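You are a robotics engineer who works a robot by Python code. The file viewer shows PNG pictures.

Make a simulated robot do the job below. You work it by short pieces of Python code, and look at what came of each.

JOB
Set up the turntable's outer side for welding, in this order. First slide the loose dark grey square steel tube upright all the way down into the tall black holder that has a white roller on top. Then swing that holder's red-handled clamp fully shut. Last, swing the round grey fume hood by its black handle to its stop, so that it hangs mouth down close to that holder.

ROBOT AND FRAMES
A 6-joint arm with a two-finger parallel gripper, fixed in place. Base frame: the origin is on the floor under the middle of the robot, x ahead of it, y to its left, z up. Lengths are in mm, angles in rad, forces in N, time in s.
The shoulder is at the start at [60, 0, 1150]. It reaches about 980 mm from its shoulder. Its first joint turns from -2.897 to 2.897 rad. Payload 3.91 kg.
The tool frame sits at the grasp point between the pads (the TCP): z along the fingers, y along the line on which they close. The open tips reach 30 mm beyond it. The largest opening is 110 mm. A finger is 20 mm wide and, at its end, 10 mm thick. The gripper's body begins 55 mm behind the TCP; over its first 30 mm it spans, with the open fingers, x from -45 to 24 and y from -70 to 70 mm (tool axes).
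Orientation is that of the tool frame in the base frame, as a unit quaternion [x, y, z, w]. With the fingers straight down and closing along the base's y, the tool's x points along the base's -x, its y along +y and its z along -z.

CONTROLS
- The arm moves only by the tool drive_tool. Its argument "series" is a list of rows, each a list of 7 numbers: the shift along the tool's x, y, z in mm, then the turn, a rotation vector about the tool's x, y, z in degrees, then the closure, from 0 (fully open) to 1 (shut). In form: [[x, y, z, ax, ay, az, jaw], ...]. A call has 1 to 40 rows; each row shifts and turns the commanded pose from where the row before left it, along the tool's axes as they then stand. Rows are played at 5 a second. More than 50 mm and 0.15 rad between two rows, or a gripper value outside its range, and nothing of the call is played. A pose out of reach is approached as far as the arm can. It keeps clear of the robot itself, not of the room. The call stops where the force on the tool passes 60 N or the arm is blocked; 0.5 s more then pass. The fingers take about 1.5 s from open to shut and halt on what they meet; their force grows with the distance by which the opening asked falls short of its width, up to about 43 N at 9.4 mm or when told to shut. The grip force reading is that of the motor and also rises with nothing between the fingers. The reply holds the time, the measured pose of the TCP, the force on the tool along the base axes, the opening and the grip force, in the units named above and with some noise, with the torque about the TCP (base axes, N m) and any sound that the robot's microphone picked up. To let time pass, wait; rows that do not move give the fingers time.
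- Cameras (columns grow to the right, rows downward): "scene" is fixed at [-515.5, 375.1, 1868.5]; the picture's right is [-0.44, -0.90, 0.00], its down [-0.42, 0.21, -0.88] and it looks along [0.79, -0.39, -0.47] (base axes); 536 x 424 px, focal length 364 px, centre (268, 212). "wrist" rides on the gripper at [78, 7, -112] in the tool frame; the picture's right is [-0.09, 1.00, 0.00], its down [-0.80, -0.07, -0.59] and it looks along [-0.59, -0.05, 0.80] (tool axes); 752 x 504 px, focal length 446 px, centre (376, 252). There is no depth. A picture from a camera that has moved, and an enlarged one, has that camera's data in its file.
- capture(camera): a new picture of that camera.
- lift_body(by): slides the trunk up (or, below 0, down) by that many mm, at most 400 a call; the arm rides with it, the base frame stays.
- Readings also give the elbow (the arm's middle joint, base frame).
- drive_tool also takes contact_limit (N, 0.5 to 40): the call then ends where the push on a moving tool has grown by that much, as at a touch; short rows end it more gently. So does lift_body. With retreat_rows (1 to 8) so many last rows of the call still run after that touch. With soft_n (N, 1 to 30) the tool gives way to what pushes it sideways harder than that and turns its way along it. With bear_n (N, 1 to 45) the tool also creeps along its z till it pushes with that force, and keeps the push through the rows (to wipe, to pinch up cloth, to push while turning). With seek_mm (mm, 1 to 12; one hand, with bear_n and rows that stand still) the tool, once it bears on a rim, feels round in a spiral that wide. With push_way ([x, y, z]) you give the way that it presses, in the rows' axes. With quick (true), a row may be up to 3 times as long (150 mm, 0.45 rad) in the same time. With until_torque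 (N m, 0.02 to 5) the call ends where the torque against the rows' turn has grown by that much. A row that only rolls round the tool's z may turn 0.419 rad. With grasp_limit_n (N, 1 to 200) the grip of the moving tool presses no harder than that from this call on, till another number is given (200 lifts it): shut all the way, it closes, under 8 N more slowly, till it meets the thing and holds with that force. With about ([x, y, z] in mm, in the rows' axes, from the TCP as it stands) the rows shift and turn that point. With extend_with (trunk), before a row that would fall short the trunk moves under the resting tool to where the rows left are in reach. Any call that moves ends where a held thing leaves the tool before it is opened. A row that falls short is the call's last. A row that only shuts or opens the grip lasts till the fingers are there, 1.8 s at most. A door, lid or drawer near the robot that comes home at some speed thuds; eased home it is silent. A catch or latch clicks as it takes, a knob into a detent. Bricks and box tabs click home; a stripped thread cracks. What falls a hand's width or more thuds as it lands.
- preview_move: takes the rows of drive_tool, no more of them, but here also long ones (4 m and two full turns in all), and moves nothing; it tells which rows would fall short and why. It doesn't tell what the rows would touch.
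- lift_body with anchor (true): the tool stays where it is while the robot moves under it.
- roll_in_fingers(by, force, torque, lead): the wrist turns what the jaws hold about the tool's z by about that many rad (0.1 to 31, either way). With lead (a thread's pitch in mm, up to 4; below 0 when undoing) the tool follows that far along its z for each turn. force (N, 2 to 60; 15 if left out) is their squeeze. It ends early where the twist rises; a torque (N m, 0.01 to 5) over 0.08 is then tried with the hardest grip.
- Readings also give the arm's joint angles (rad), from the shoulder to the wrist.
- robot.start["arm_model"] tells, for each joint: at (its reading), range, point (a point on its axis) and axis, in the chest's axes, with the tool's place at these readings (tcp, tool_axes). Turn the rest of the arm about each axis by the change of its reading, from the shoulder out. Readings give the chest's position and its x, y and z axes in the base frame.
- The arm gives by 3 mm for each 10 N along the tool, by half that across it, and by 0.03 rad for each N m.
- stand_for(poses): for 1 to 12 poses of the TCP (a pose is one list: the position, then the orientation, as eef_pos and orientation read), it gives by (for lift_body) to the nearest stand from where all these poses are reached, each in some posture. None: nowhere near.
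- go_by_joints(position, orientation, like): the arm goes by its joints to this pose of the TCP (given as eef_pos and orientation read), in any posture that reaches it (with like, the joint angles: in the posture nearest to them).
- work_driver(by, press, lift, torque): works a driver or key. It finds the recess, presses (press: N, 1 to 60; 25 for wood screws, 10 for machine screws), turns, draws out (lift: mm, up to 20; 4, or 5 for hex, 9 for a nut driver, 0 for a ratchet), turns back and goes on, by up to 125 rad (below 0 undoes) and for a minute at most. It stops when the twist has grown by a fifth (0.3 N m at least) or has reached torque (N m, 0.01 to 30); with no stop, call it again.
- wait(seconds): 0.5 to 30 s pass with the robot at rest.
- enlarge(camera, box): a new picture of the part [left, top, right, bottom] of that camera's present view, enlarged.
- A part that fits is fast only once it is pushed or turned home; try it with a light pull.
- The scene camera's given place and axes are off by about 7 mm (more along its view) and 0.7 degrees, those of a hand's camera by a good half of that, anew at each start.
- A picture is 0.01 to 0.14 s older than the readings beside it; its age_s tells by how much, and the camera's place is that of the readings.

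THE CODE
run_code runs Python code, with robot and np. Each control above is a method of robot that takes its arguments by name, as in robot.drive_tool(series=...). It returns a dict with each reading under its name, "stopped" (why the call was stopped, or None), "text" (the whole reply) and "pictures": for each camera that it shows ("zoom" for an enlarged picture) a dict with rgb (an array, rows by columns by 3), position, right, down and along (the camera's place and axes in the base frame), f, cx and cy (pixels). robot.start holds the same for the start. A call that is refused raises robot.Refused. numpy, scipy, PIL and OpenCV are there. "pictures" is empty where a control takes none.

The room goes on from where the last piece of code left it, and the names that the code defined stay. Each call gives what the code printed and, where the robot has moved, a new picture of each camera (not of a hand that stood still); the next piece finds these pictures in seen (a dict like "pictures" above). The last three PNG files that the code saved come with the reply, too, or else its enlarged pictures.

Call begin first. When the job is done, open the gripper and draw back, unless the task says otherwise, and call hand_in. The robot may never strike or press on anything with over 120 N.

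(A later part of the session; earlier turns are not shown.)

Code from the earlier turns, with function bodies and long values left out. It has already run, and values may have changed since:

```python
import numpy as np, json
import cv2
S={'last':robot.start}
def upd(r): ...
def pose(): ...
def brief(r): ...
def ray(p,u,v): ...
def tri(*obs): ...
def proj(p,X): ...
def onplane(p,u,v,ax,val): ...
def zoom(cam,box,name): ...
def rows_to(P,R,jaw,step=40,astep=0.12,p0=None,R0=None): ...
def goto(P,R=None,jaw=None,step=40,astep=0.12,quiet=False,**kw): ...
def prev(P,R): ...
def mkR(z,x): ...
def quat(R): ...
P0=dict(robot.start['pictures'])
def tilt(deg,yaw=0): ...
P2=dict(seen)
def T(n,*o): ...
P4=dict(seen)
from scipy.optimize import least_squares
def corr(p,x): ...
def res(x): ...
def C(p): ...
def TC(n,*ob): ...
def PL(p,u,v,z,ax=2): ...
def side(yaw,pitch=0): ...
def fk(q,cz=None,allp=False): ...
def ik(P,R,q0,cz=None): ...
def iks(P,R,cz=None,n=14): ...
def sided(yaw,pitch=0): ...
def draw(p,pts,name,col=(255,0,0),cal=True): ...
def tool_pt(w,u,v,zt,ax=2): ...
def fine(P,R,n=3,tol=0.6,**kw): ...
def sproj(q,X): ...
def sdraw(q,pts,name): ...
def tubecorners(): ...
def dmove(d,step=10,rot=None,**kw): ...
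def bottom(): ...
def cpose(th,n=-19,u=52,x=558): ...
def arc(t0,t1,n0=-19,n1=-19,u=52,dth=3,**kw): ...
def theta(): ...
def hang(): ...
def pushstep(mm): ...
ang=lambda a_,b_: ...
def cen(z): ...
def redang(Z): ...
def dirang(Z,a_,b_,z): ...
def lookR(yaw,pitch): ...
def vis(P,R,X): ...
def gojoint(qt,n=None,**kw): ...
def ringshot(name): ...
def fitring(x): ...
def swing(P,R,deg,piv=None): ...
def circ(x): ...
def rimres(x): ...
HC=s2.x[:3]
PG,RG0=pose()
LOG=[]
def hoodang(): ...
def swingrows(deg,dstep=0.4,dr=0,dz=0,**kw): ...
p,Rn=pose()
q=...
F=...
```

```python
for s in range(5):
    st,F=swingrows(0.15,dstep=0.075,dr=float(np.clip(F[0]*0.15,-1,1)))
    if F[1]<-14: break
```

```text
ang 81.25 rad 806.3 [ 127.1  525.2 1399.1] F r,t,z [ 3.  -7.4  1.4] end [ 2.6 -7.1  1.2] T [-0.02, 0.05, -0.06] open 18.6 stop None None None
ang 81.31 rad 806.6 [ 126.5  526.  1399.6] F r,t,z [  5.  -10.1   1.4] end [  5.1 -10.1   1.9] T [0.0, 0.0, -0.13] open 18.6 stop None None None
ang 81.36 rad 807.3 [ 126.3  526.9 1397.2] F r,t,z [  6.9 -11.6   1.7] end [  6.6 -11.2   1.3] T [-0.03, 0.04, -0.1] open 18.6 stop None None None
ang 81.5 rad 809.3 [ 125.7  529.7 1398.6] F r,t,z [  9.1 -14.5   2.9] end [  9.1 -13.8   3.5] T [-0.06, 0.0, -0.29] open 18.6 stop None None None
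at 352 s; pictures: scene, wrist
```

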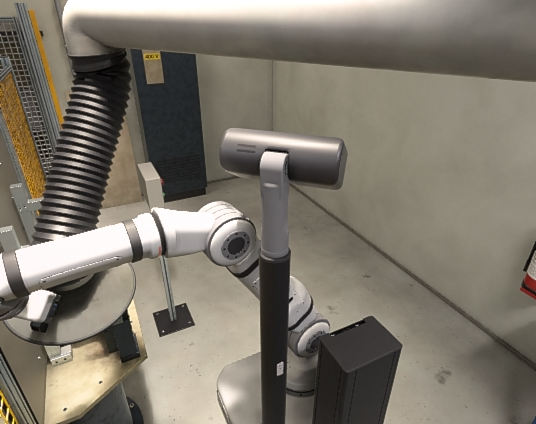

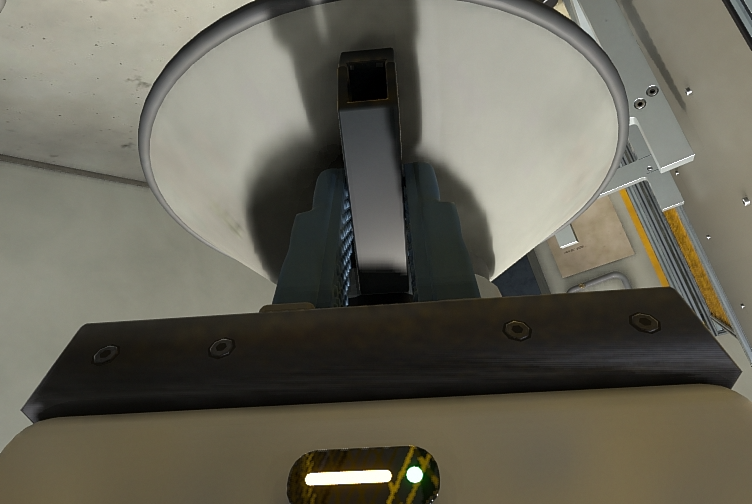

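```python
XY=np.array([PG[:2]]+[l_[0][:2] for l_ in LOG[:-5]])
s3=least_squares(lambda x:np.linalg.norm(XY-x[:2],axis=1)-x[2],[-299,-158,790]); print(s3.x,np.abs(s3.fun).max())
st,F=swingrows(-0.2,dstep=0.05,dr=-1.0)
st,F=swingrows(-0.15,dstep=0.05,dr=float(np.clip(F[0]*0.2,-1,1)))
ZsH0=zoom('scene',[0,20,200,360],'a.png')
S['jaw']=0.55
r=upd(robot.drive_tool(series=[[0,0,0,0,0,0,j_] for j_ in (0.88,0.85,0.8,0.7,0.55,0.55)])); brief(r)
p,Rn=pose(); print(ik(p-70*Rn[:,2],Rn,S['last']['joint angles']),fk(ik(p-70*Rn[:,2],Rn,S['last']['joint angles'])[0],None,True)[2][5])
prev(p-70*Rn[:,2],Rn)
r=dmove(-45*Rn[:,2],step=5,contact_limit=4)
ZsH1=zoom('scene',[0,20,200,360],'b.png')
```

```text
[-310.433 -147.938  799.874] 2.161146828736605
ang 81.5 rad 809.3 [ 125.7  529.7 1398.6] F r,t,z [ 8.6 -7.9  2.7] end [ 8.3 -7.7  3.8] T [-0.07, -0.04, -0.34] open 18.6 stop None None None
ang 81.5 rad 809.3 [ 125.7  529.6 1398.6] F r,t,z [ 5.6 -6.9  1.7] end [ 6.  -6.1  1.5] T [-0.02, 0.0, -0.22] open 18.6 stop None None None
{'stopped': None, 'time_s': 357.3, 'eef_pos': [125.2, 529.6, 1398.5], 'orientation': [0.279, 0.892, 0.016, 0.355], 'wrist_force': [-1.3, 0.1, -0.2], 'ft_torque': [-0.02, 0.02, 0.0], 'opening': 49.9, 'grasp_force': 0.0, 'joint angles': [-1.688, 0.422, 0.0, 1.136, -0.691, 1.827, 2.197], 'elbow': [37.1, 198.8, 1508.6]}
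(array([-1.763,  0.512,  0.   ,  0.855, -0.728,  2.007,  2.124]), 2.912876978322242) [ -51.299  573.01  1603.106]
would fall short: row 1 (row 1: joint 5 at its end (1 is at the shoulder); short by 6.0 mm and 0.0 rad; no clear posture reaches the last pose from here; it does with the tool turned by [0.192, 0.07, 0.157] rad about the base axes; with extend_with the robot looks for a place from which the rows are in reach)
{'stopped': None, 'time_s': 359.5, 'eef_pos': [92.1, 534.7, 1432.8], 'orientation': [0.28, 0.892, 0.014, 0.355], 'wrist_force': [-0.1, 0.2, 0.2], 'ft_torque': [0.01, -0.01, 0.02], 'opening': 49.9, 'grasp_force': 0.1, 'joint angles': [-1.742, 0.476, 0.0, 0.96, -0.707, 1.957, 2.159], 'elbow': [24.9, 214.2, 1499.1]}
at 360 s; pictures: scene, wrist, a.png, b.png
```

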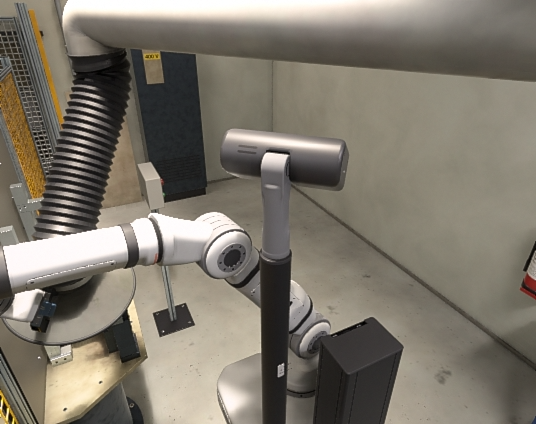

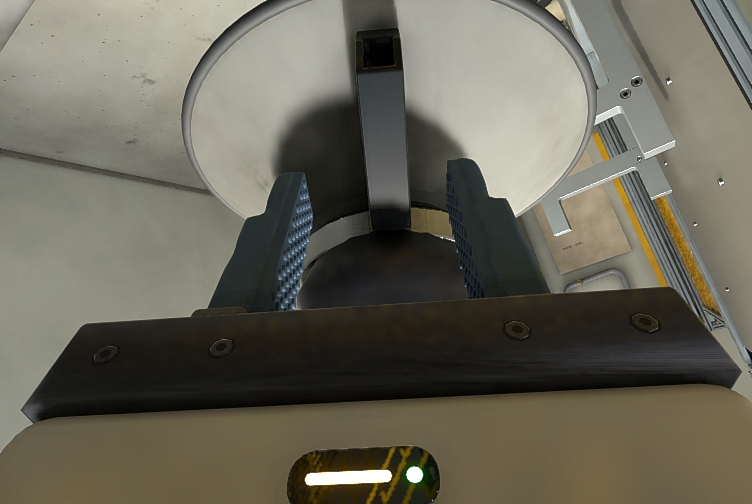

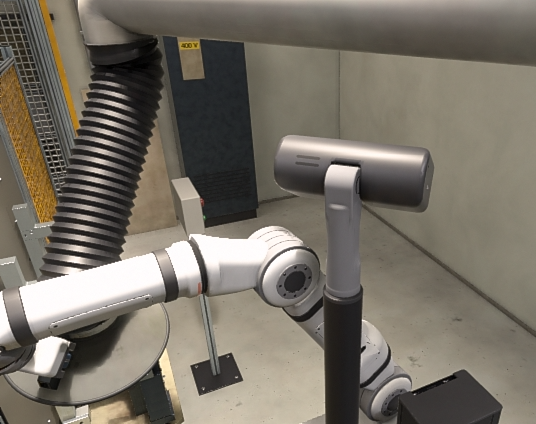

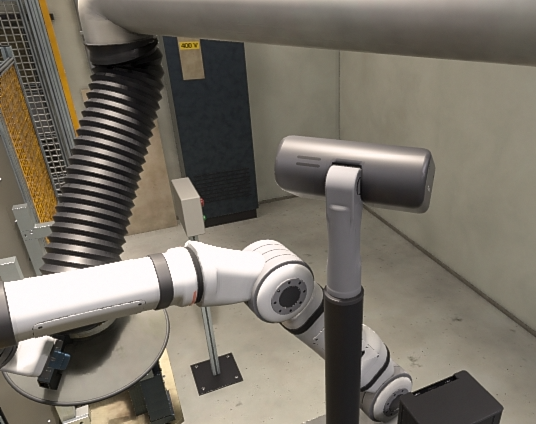

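```python
p,Rn=pose(); q=np.array(S['last']['joint angles'])
WP=[([40,510,1435],sided(-5,62)),([-20,450,1420],sided(0,72)),([-70,400,1400],sided(5,78))]
for P,R in WP:
    q,e_=ik(np.array(P,float),R,q); pts=fk(q,None,True)[2]; print(P,q.round(2),round(e_,1),'elbow',pts[3].round(0),'wrist',pts[5].round(0))
rows=[];p0,R0_=p,Rn
for P,R in WP:
    rows+=rows_to(P,R,S['jaw'],step=15,astep=0.06,p0=p0,R0=R0_); p0,R0_=np.array(P,float),R
t=robot.preview_move(series=rows)['text']; print(t)
if t.startswith('every row'):
    r=upd(robot.drive_tool(series=rows,contact_limit=6)); brief(r)
    if not r['stopped']:
        S['jaw']=0.0; r=upd(robot.drive_tool(series=[[0,0,0,0,0,0,0.0]])); r=upd(robot.wait(seconds=3)); brief(r)
ZsH2=zoom('scene',[0,20,200,360],'a.png')
z=zoom('scene',[40,270,170,375],'b.png')
```

```text
[40, 510, 1435] [-1.79  0.34  0.    1.08 -0.48  1.84  1.78] 0.0 elbow [  23.  166. 1525.] wrist [ -56.  518. 1616.]
[-20, 450, 1420] [-1.88  0.17  0.    1.32 -0.3   1.74  1.84] 0.0 elbow [  28.  101. 1549.] wrist [ -83.  450. 1615.]
[-70, 400, 1400] [-1.98  0.06  0.    1.5  -0.2   1.65  1.88] 0.0 elbow [  35.   57. 1558.] wrist [-112.  396. 1601.]
would fall short: row 17, 18, 19, 20, 21 (row 17: the arm would meet the robot's body; short by 15.0 mm and 0.035 rad; no clear posture reaches the last pose from here; it does with the tool turned by [-0.262, -0.017, -0.052] rad about the base axes; with extend_with the robot looks for a place from which the rows are in reach)
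at 360 s; pictures: scene, wrist, a.png, b.png
```

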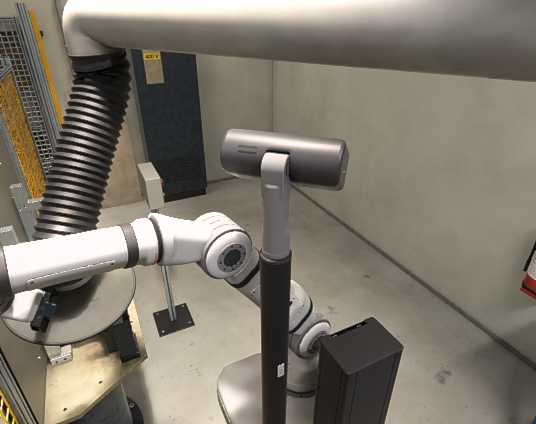

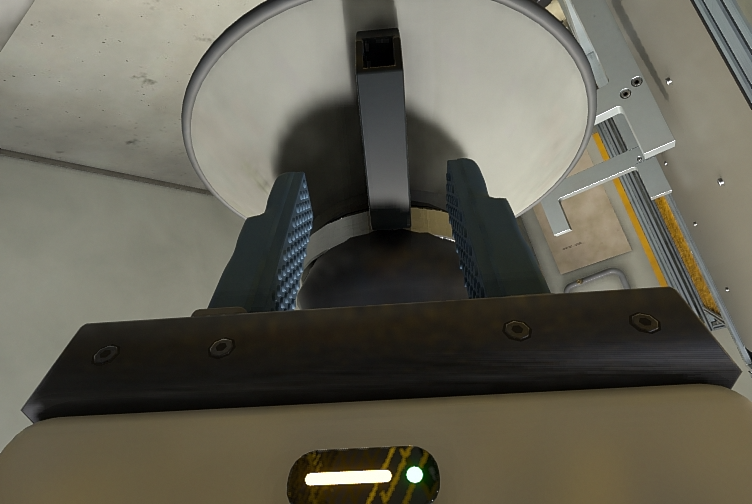

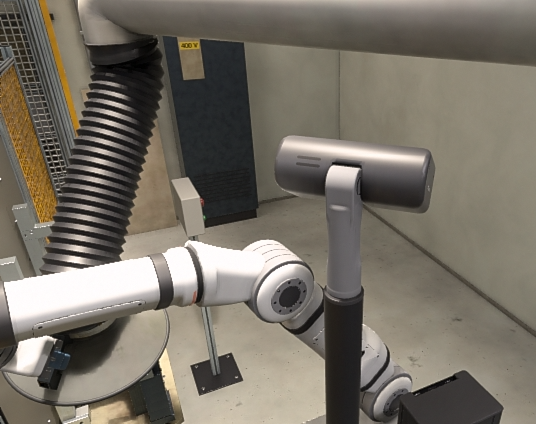

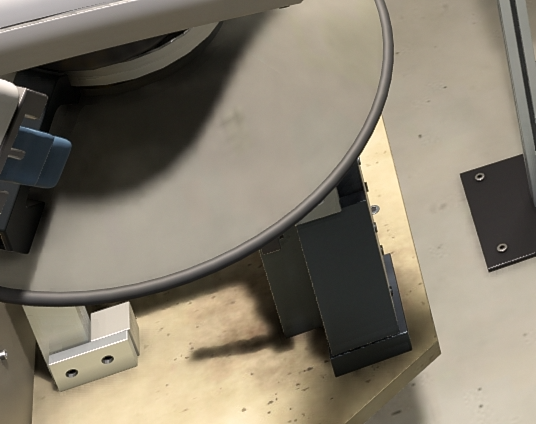

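```python
p,Rn=pose(); q=np.array(S['last']['joint angles'])
WP=[([40,510,1435],sided(-5,62)),([-40,490,1400],sided(0,70)),([-50,490,1230],sided(-3,62))]
for P,R in WP:
    q,e_=ik(np.array(P,float),R,q); pts=fk(q,None,True)[2]; print(P,q.round(2),round(e_,1),'elbow',pts[3].round(0),'wrist',pts[5].round(0))
rows=[];p0,R0_=p,Rn
for P,R in WP:
    rows+=rows_to(P,R,S['jaw'],step=15,astep=0.06,p0=p0,R0=R0_); p0,R0_=np.array(P,float),R
t=robot.preview_move(series=rows)['text']; print(t)
if t.startswith('every row'):
    r=upd(robot.drive_tool(series=rows,contact_limit=6)); brief(r)
    if not r['stopped']:
        S['jaw']=0.0; r=upd(robot.drive_tool(series=[[0,0,0,0,0,0,0.0]])); r=upd(robot.wait(seconds=3)); brief(r)
        ZsH2=zoom('scene',[0,20,200,360],'a.png')
        w=robot.capture(camera='wrist')['pictures']['wrist']; u,v=proj(w,[570,470,990]); print(u,v)
        ZF=zoom('wrist',[u-135,v-90,u+135,v+90],'b.png')
```

```text
[40, 510, 1435] [-1.79  0.34  0.    1.08 -0.48  1.84  1.78] 0.0 elbow [  23.  166. 1525.] wrist [ -56.  518. 1616.]
[-40, 490, 1400] [-1.91  0.29  0.    1.22 -0.33  1.74  1.87] 0.0 elbow [  10.  143. 1533.] wrist [-110.  490. 1593.]
[-50, 490, 1230] [-1.97  0.37  0.    1.6  -0.44  1.41  2.14] 0.0 elbow [  -9.  167. 1520.] wrist [-146.  495. 1411.]
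would fall short: row 20, 21, 22, 23, 24, 25, 26, 27, 28 (row 20: the arm would meet the robot's body; short by 11.0 mm and 0.017 rad; no clear posture reaches the last pose from here; it does with the tool turned by [-0.157, 0.192, -0.087] rad about the base axes; with extend_with the robot looks for a place from which the rows are in reach)
at 360 s; pictures: scene, wrist
```

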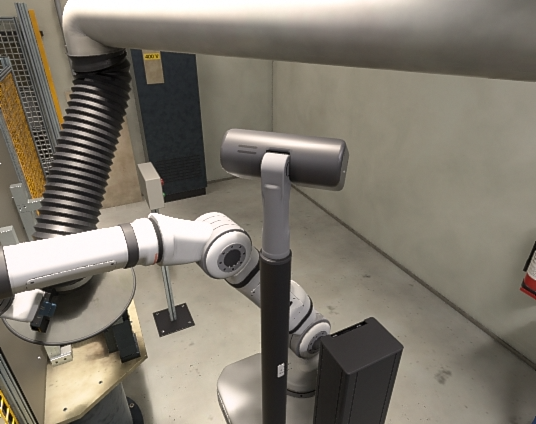

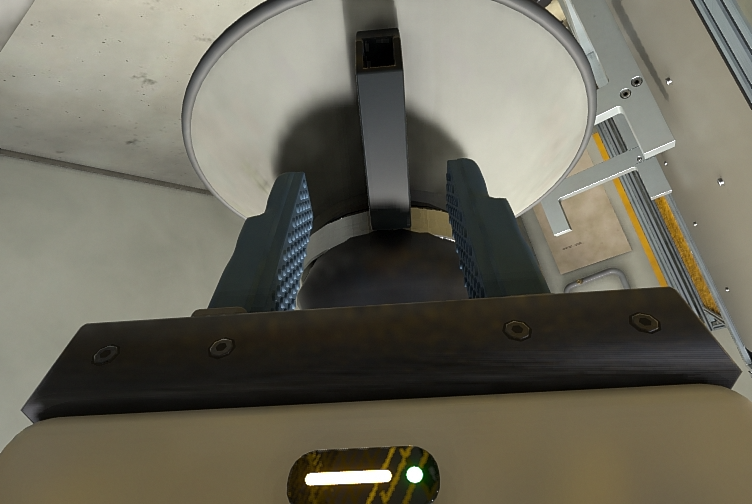

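```python
p,Rn=pose(); q=np.array(S['last']['joint angles'])
WP=[([40,510,1435],sided(-5,62)),([-25,495,1400],sided(0,74)),([-25,495,1230],sided(0,72))]
for P,R in WP:
    q,e_=ik(np.array(P,float),R,q); pts=fk(q,None,True)[2]; print(P,q.round(2),round(e_,1),'elbow',pts[3].round(0),'wrist',pts[5].round(0))
rows=[];p0,R0_=p,Rn
for P,R in WP:
    rows+=rows_to(P,R,S['jaw'],step=15,astep=0.06,p0=p0,R0=R0_); p0,R0_=np.array(P,float),R
t=robot.preview_move(series=rows)['text']; print(t)
if t.startswith('every row'):
    r=upd(robot.drive_tool(series=rows,contact_limit=6)); brief(r)
    if not r['stopped']:
        S['jaw']=0.0; r=upd(robot.drive_tool(series=[[0,0,0,0,0,0,0.0]])); r=upd(robot.wait(seconds=3)); brief(r)
        ZsH2=zoom('scene',[0,20,200,360],'a.png')
        w=robot.capture(camera='wrist')['pictures']['wrist']; u,v=proj(w,[570,470,990]); print(u,v)
        ZF=zoom('wrist',[u-105,v-70,u+105,v+70],'b.png')
```

```text
[40, 510, 1435] [-1.79  0.34  0.    1.08 -0.48  1.84  1.78] 0.0 elbow [  23.  166. 1525.] wrist [ -56.  518. 1616.]
[-25, 495, 1400] [-1.85  0.28  0.    1.22 -0.27  1.71  1.82] 0.0 elbow [  19.  142. 1535.] wrist [ -81.  495. 1597.]
[-25, 495, 1230] [-1.86  0.32  0.    1.64 -0.31  1.29  1.97] 0.0 elbow [  14.  153. 1530.] wrist [ -88.  495. 1425.]
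every row is in reach
{'stopped': None, 'time_s': 372.1, 'eef_pos': [-21.7, 493.5, 1229.2], 'orientation': [-0.001, 0.988, -0.002, 0.155], 'wrist_force': [-0.2, 0.3, -0.2], 'ft_torque': [-0.02, -0.01, -0.02], 'opening': 49.9, 'grasp_force': 0.1, 'joint angles': [-1.855, 0.312, 0.0, 1.646, -0.309, 1.29, 1.955], 'elbow': [13.7, 152.5, 1530.1]}
{'stopped': None, 'time_s': 376.2, 'eef_pos': [-21.3, 493.5, 1229.4], 'orientation': [-0.001, 0.988, -0.002, 0.155], 'wrist_force': [0.1, 1.1, -0.5], 'ft_torque': [-0.02, -0.01, 0.03], 'opening': 109.2, 'grasp_force': 0.0, 'joint angles': [-1.855, 0.311, 0.0, 1.646, -0.309, 1.29, 1.955], 'elbow': [16.9, 151.2, 1531.9]}
387.8237038172865 339.78431336645735
at 376 s; pictures: scene, wrist, a.png, b.png
```

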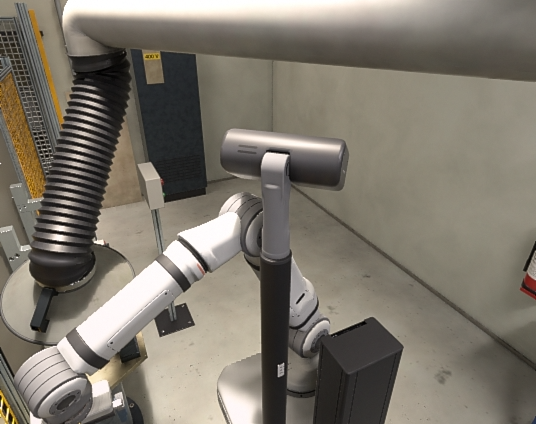

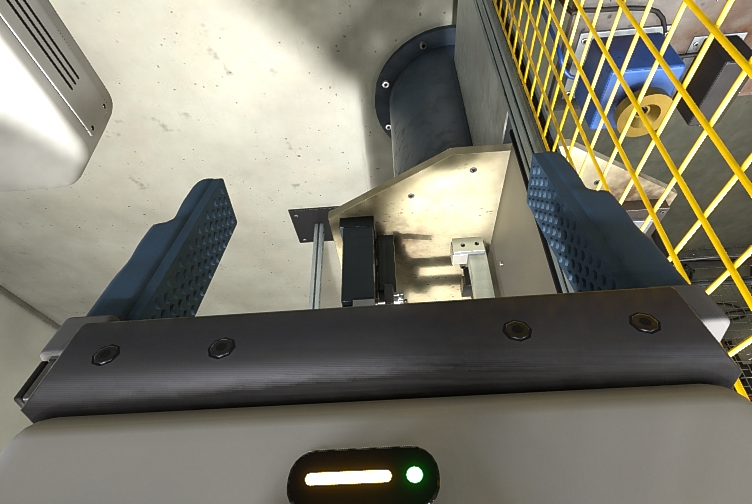

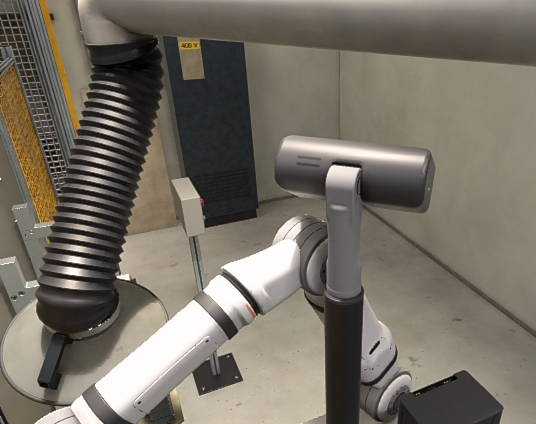

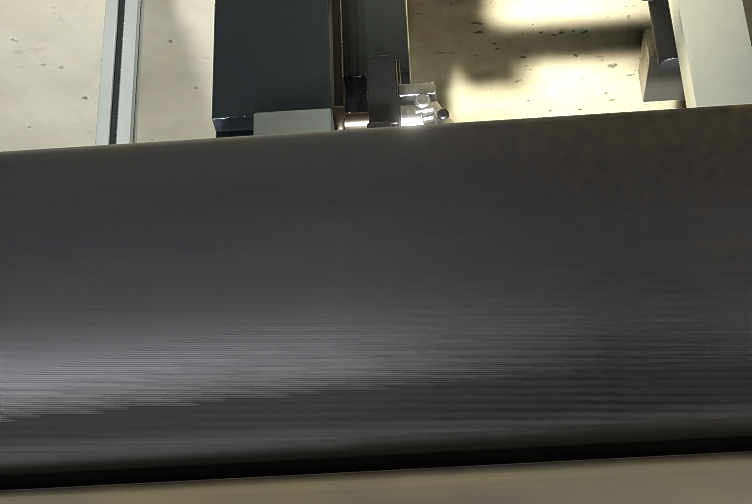

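```python
p,Rn=pose()
WP=[([-20,495,1130],sided(0,72)),([40,495,1120],sided(0,52))]
rows=[];p0,R0_=p,Rn
for P,R in WP:
    rows+=rows_to(P,R,S['jaw'],step=15,astep=0.06,p0=p0,R0=R0_); p0,R0_=np.array(P,float),R
t=robot.preview_move(series=rows)['text']; print(t)
if t.startswith('every row'):
    r=upd(robot.drive_tool(series=rows,contact_limit=6)); brief(r)
    r=upd(robot.wait(seconds=2))
    w=robot.capture(camera='wrist')['pictures']['wrist']; u,v=proj(w,[570,470,990]); print(u,v)
    ZF=zoom('wrist',[u-135,v-90,u+135,v+90],'b.png')
    print('handle',redang(ZF))
    ZsH3=zoom('scene',[0,20,200,360],'a.png')
    g0=cv2.cvtColor(ZsH0['rgb'],cv2.COLOR_RGB2GRAY).astype(np.float32); g1=cv2.cvtColor(ZsH3['rgb'],cv2.COLOR_RGB2GRAY).astype(np.float32)
    print('hose shift since release',cv2.phaseCorrelate(g0[70:240,70:150],g1[70:240,70:150]))
```

```text
every row is in reach
{'stopped': None, 'time_s': 383.1, 'eef_pos': [35.7, 497.6, 1119.0], 'orientation': [-0.001, 0.946, 0.002, 0.323], 'wrist_force': [-0.3, -0.1, 0.1], 'ft_torque': [0.01, 0.03, 0.01], 'opening': 109.2, 'grasp_force': 0.0, 'joint angles': [-1.864, 0.475, 0.0, 1.822, -0.695, 1.164, 2.25], 'elbow': [-0.8, 204.6, 1497.1]}
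377.3241564513356 264.11451237195973
handle (array([572.6 , 525.93, 952.24]), np.float64(50.84), 1549)
hose shift since release ((0.005643210556840472, -0.02751384624771447), 0.984160120619668)
at 385 s; pictures: scene, wrist, b.png, a.png
```

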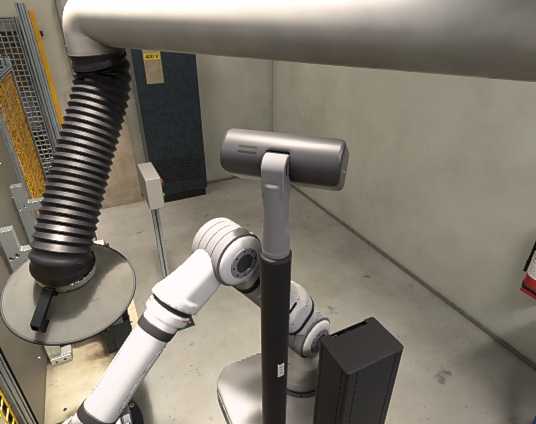

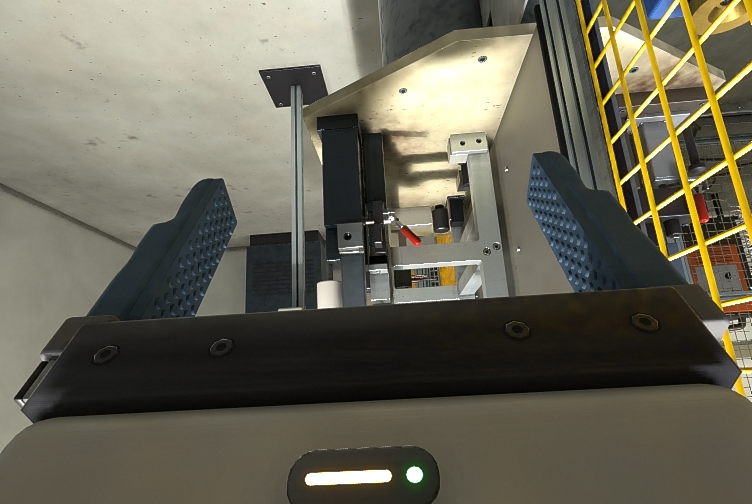

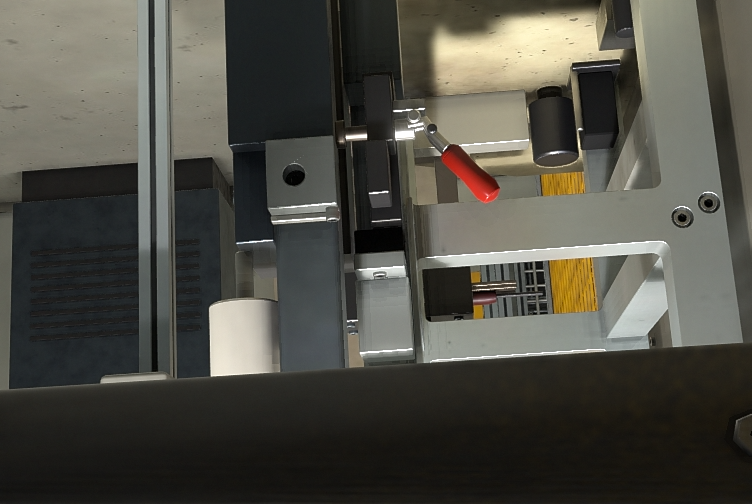

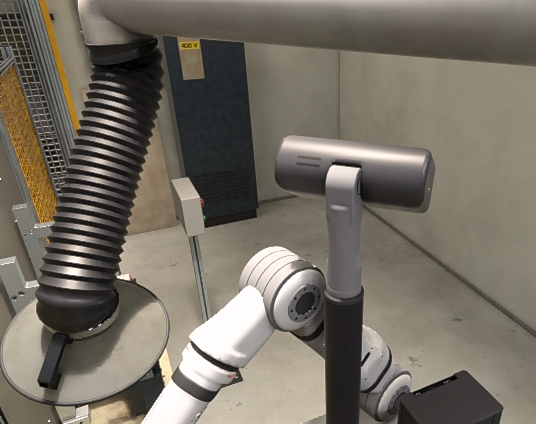

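Request:
hand_in()

```text
Handed in.
```

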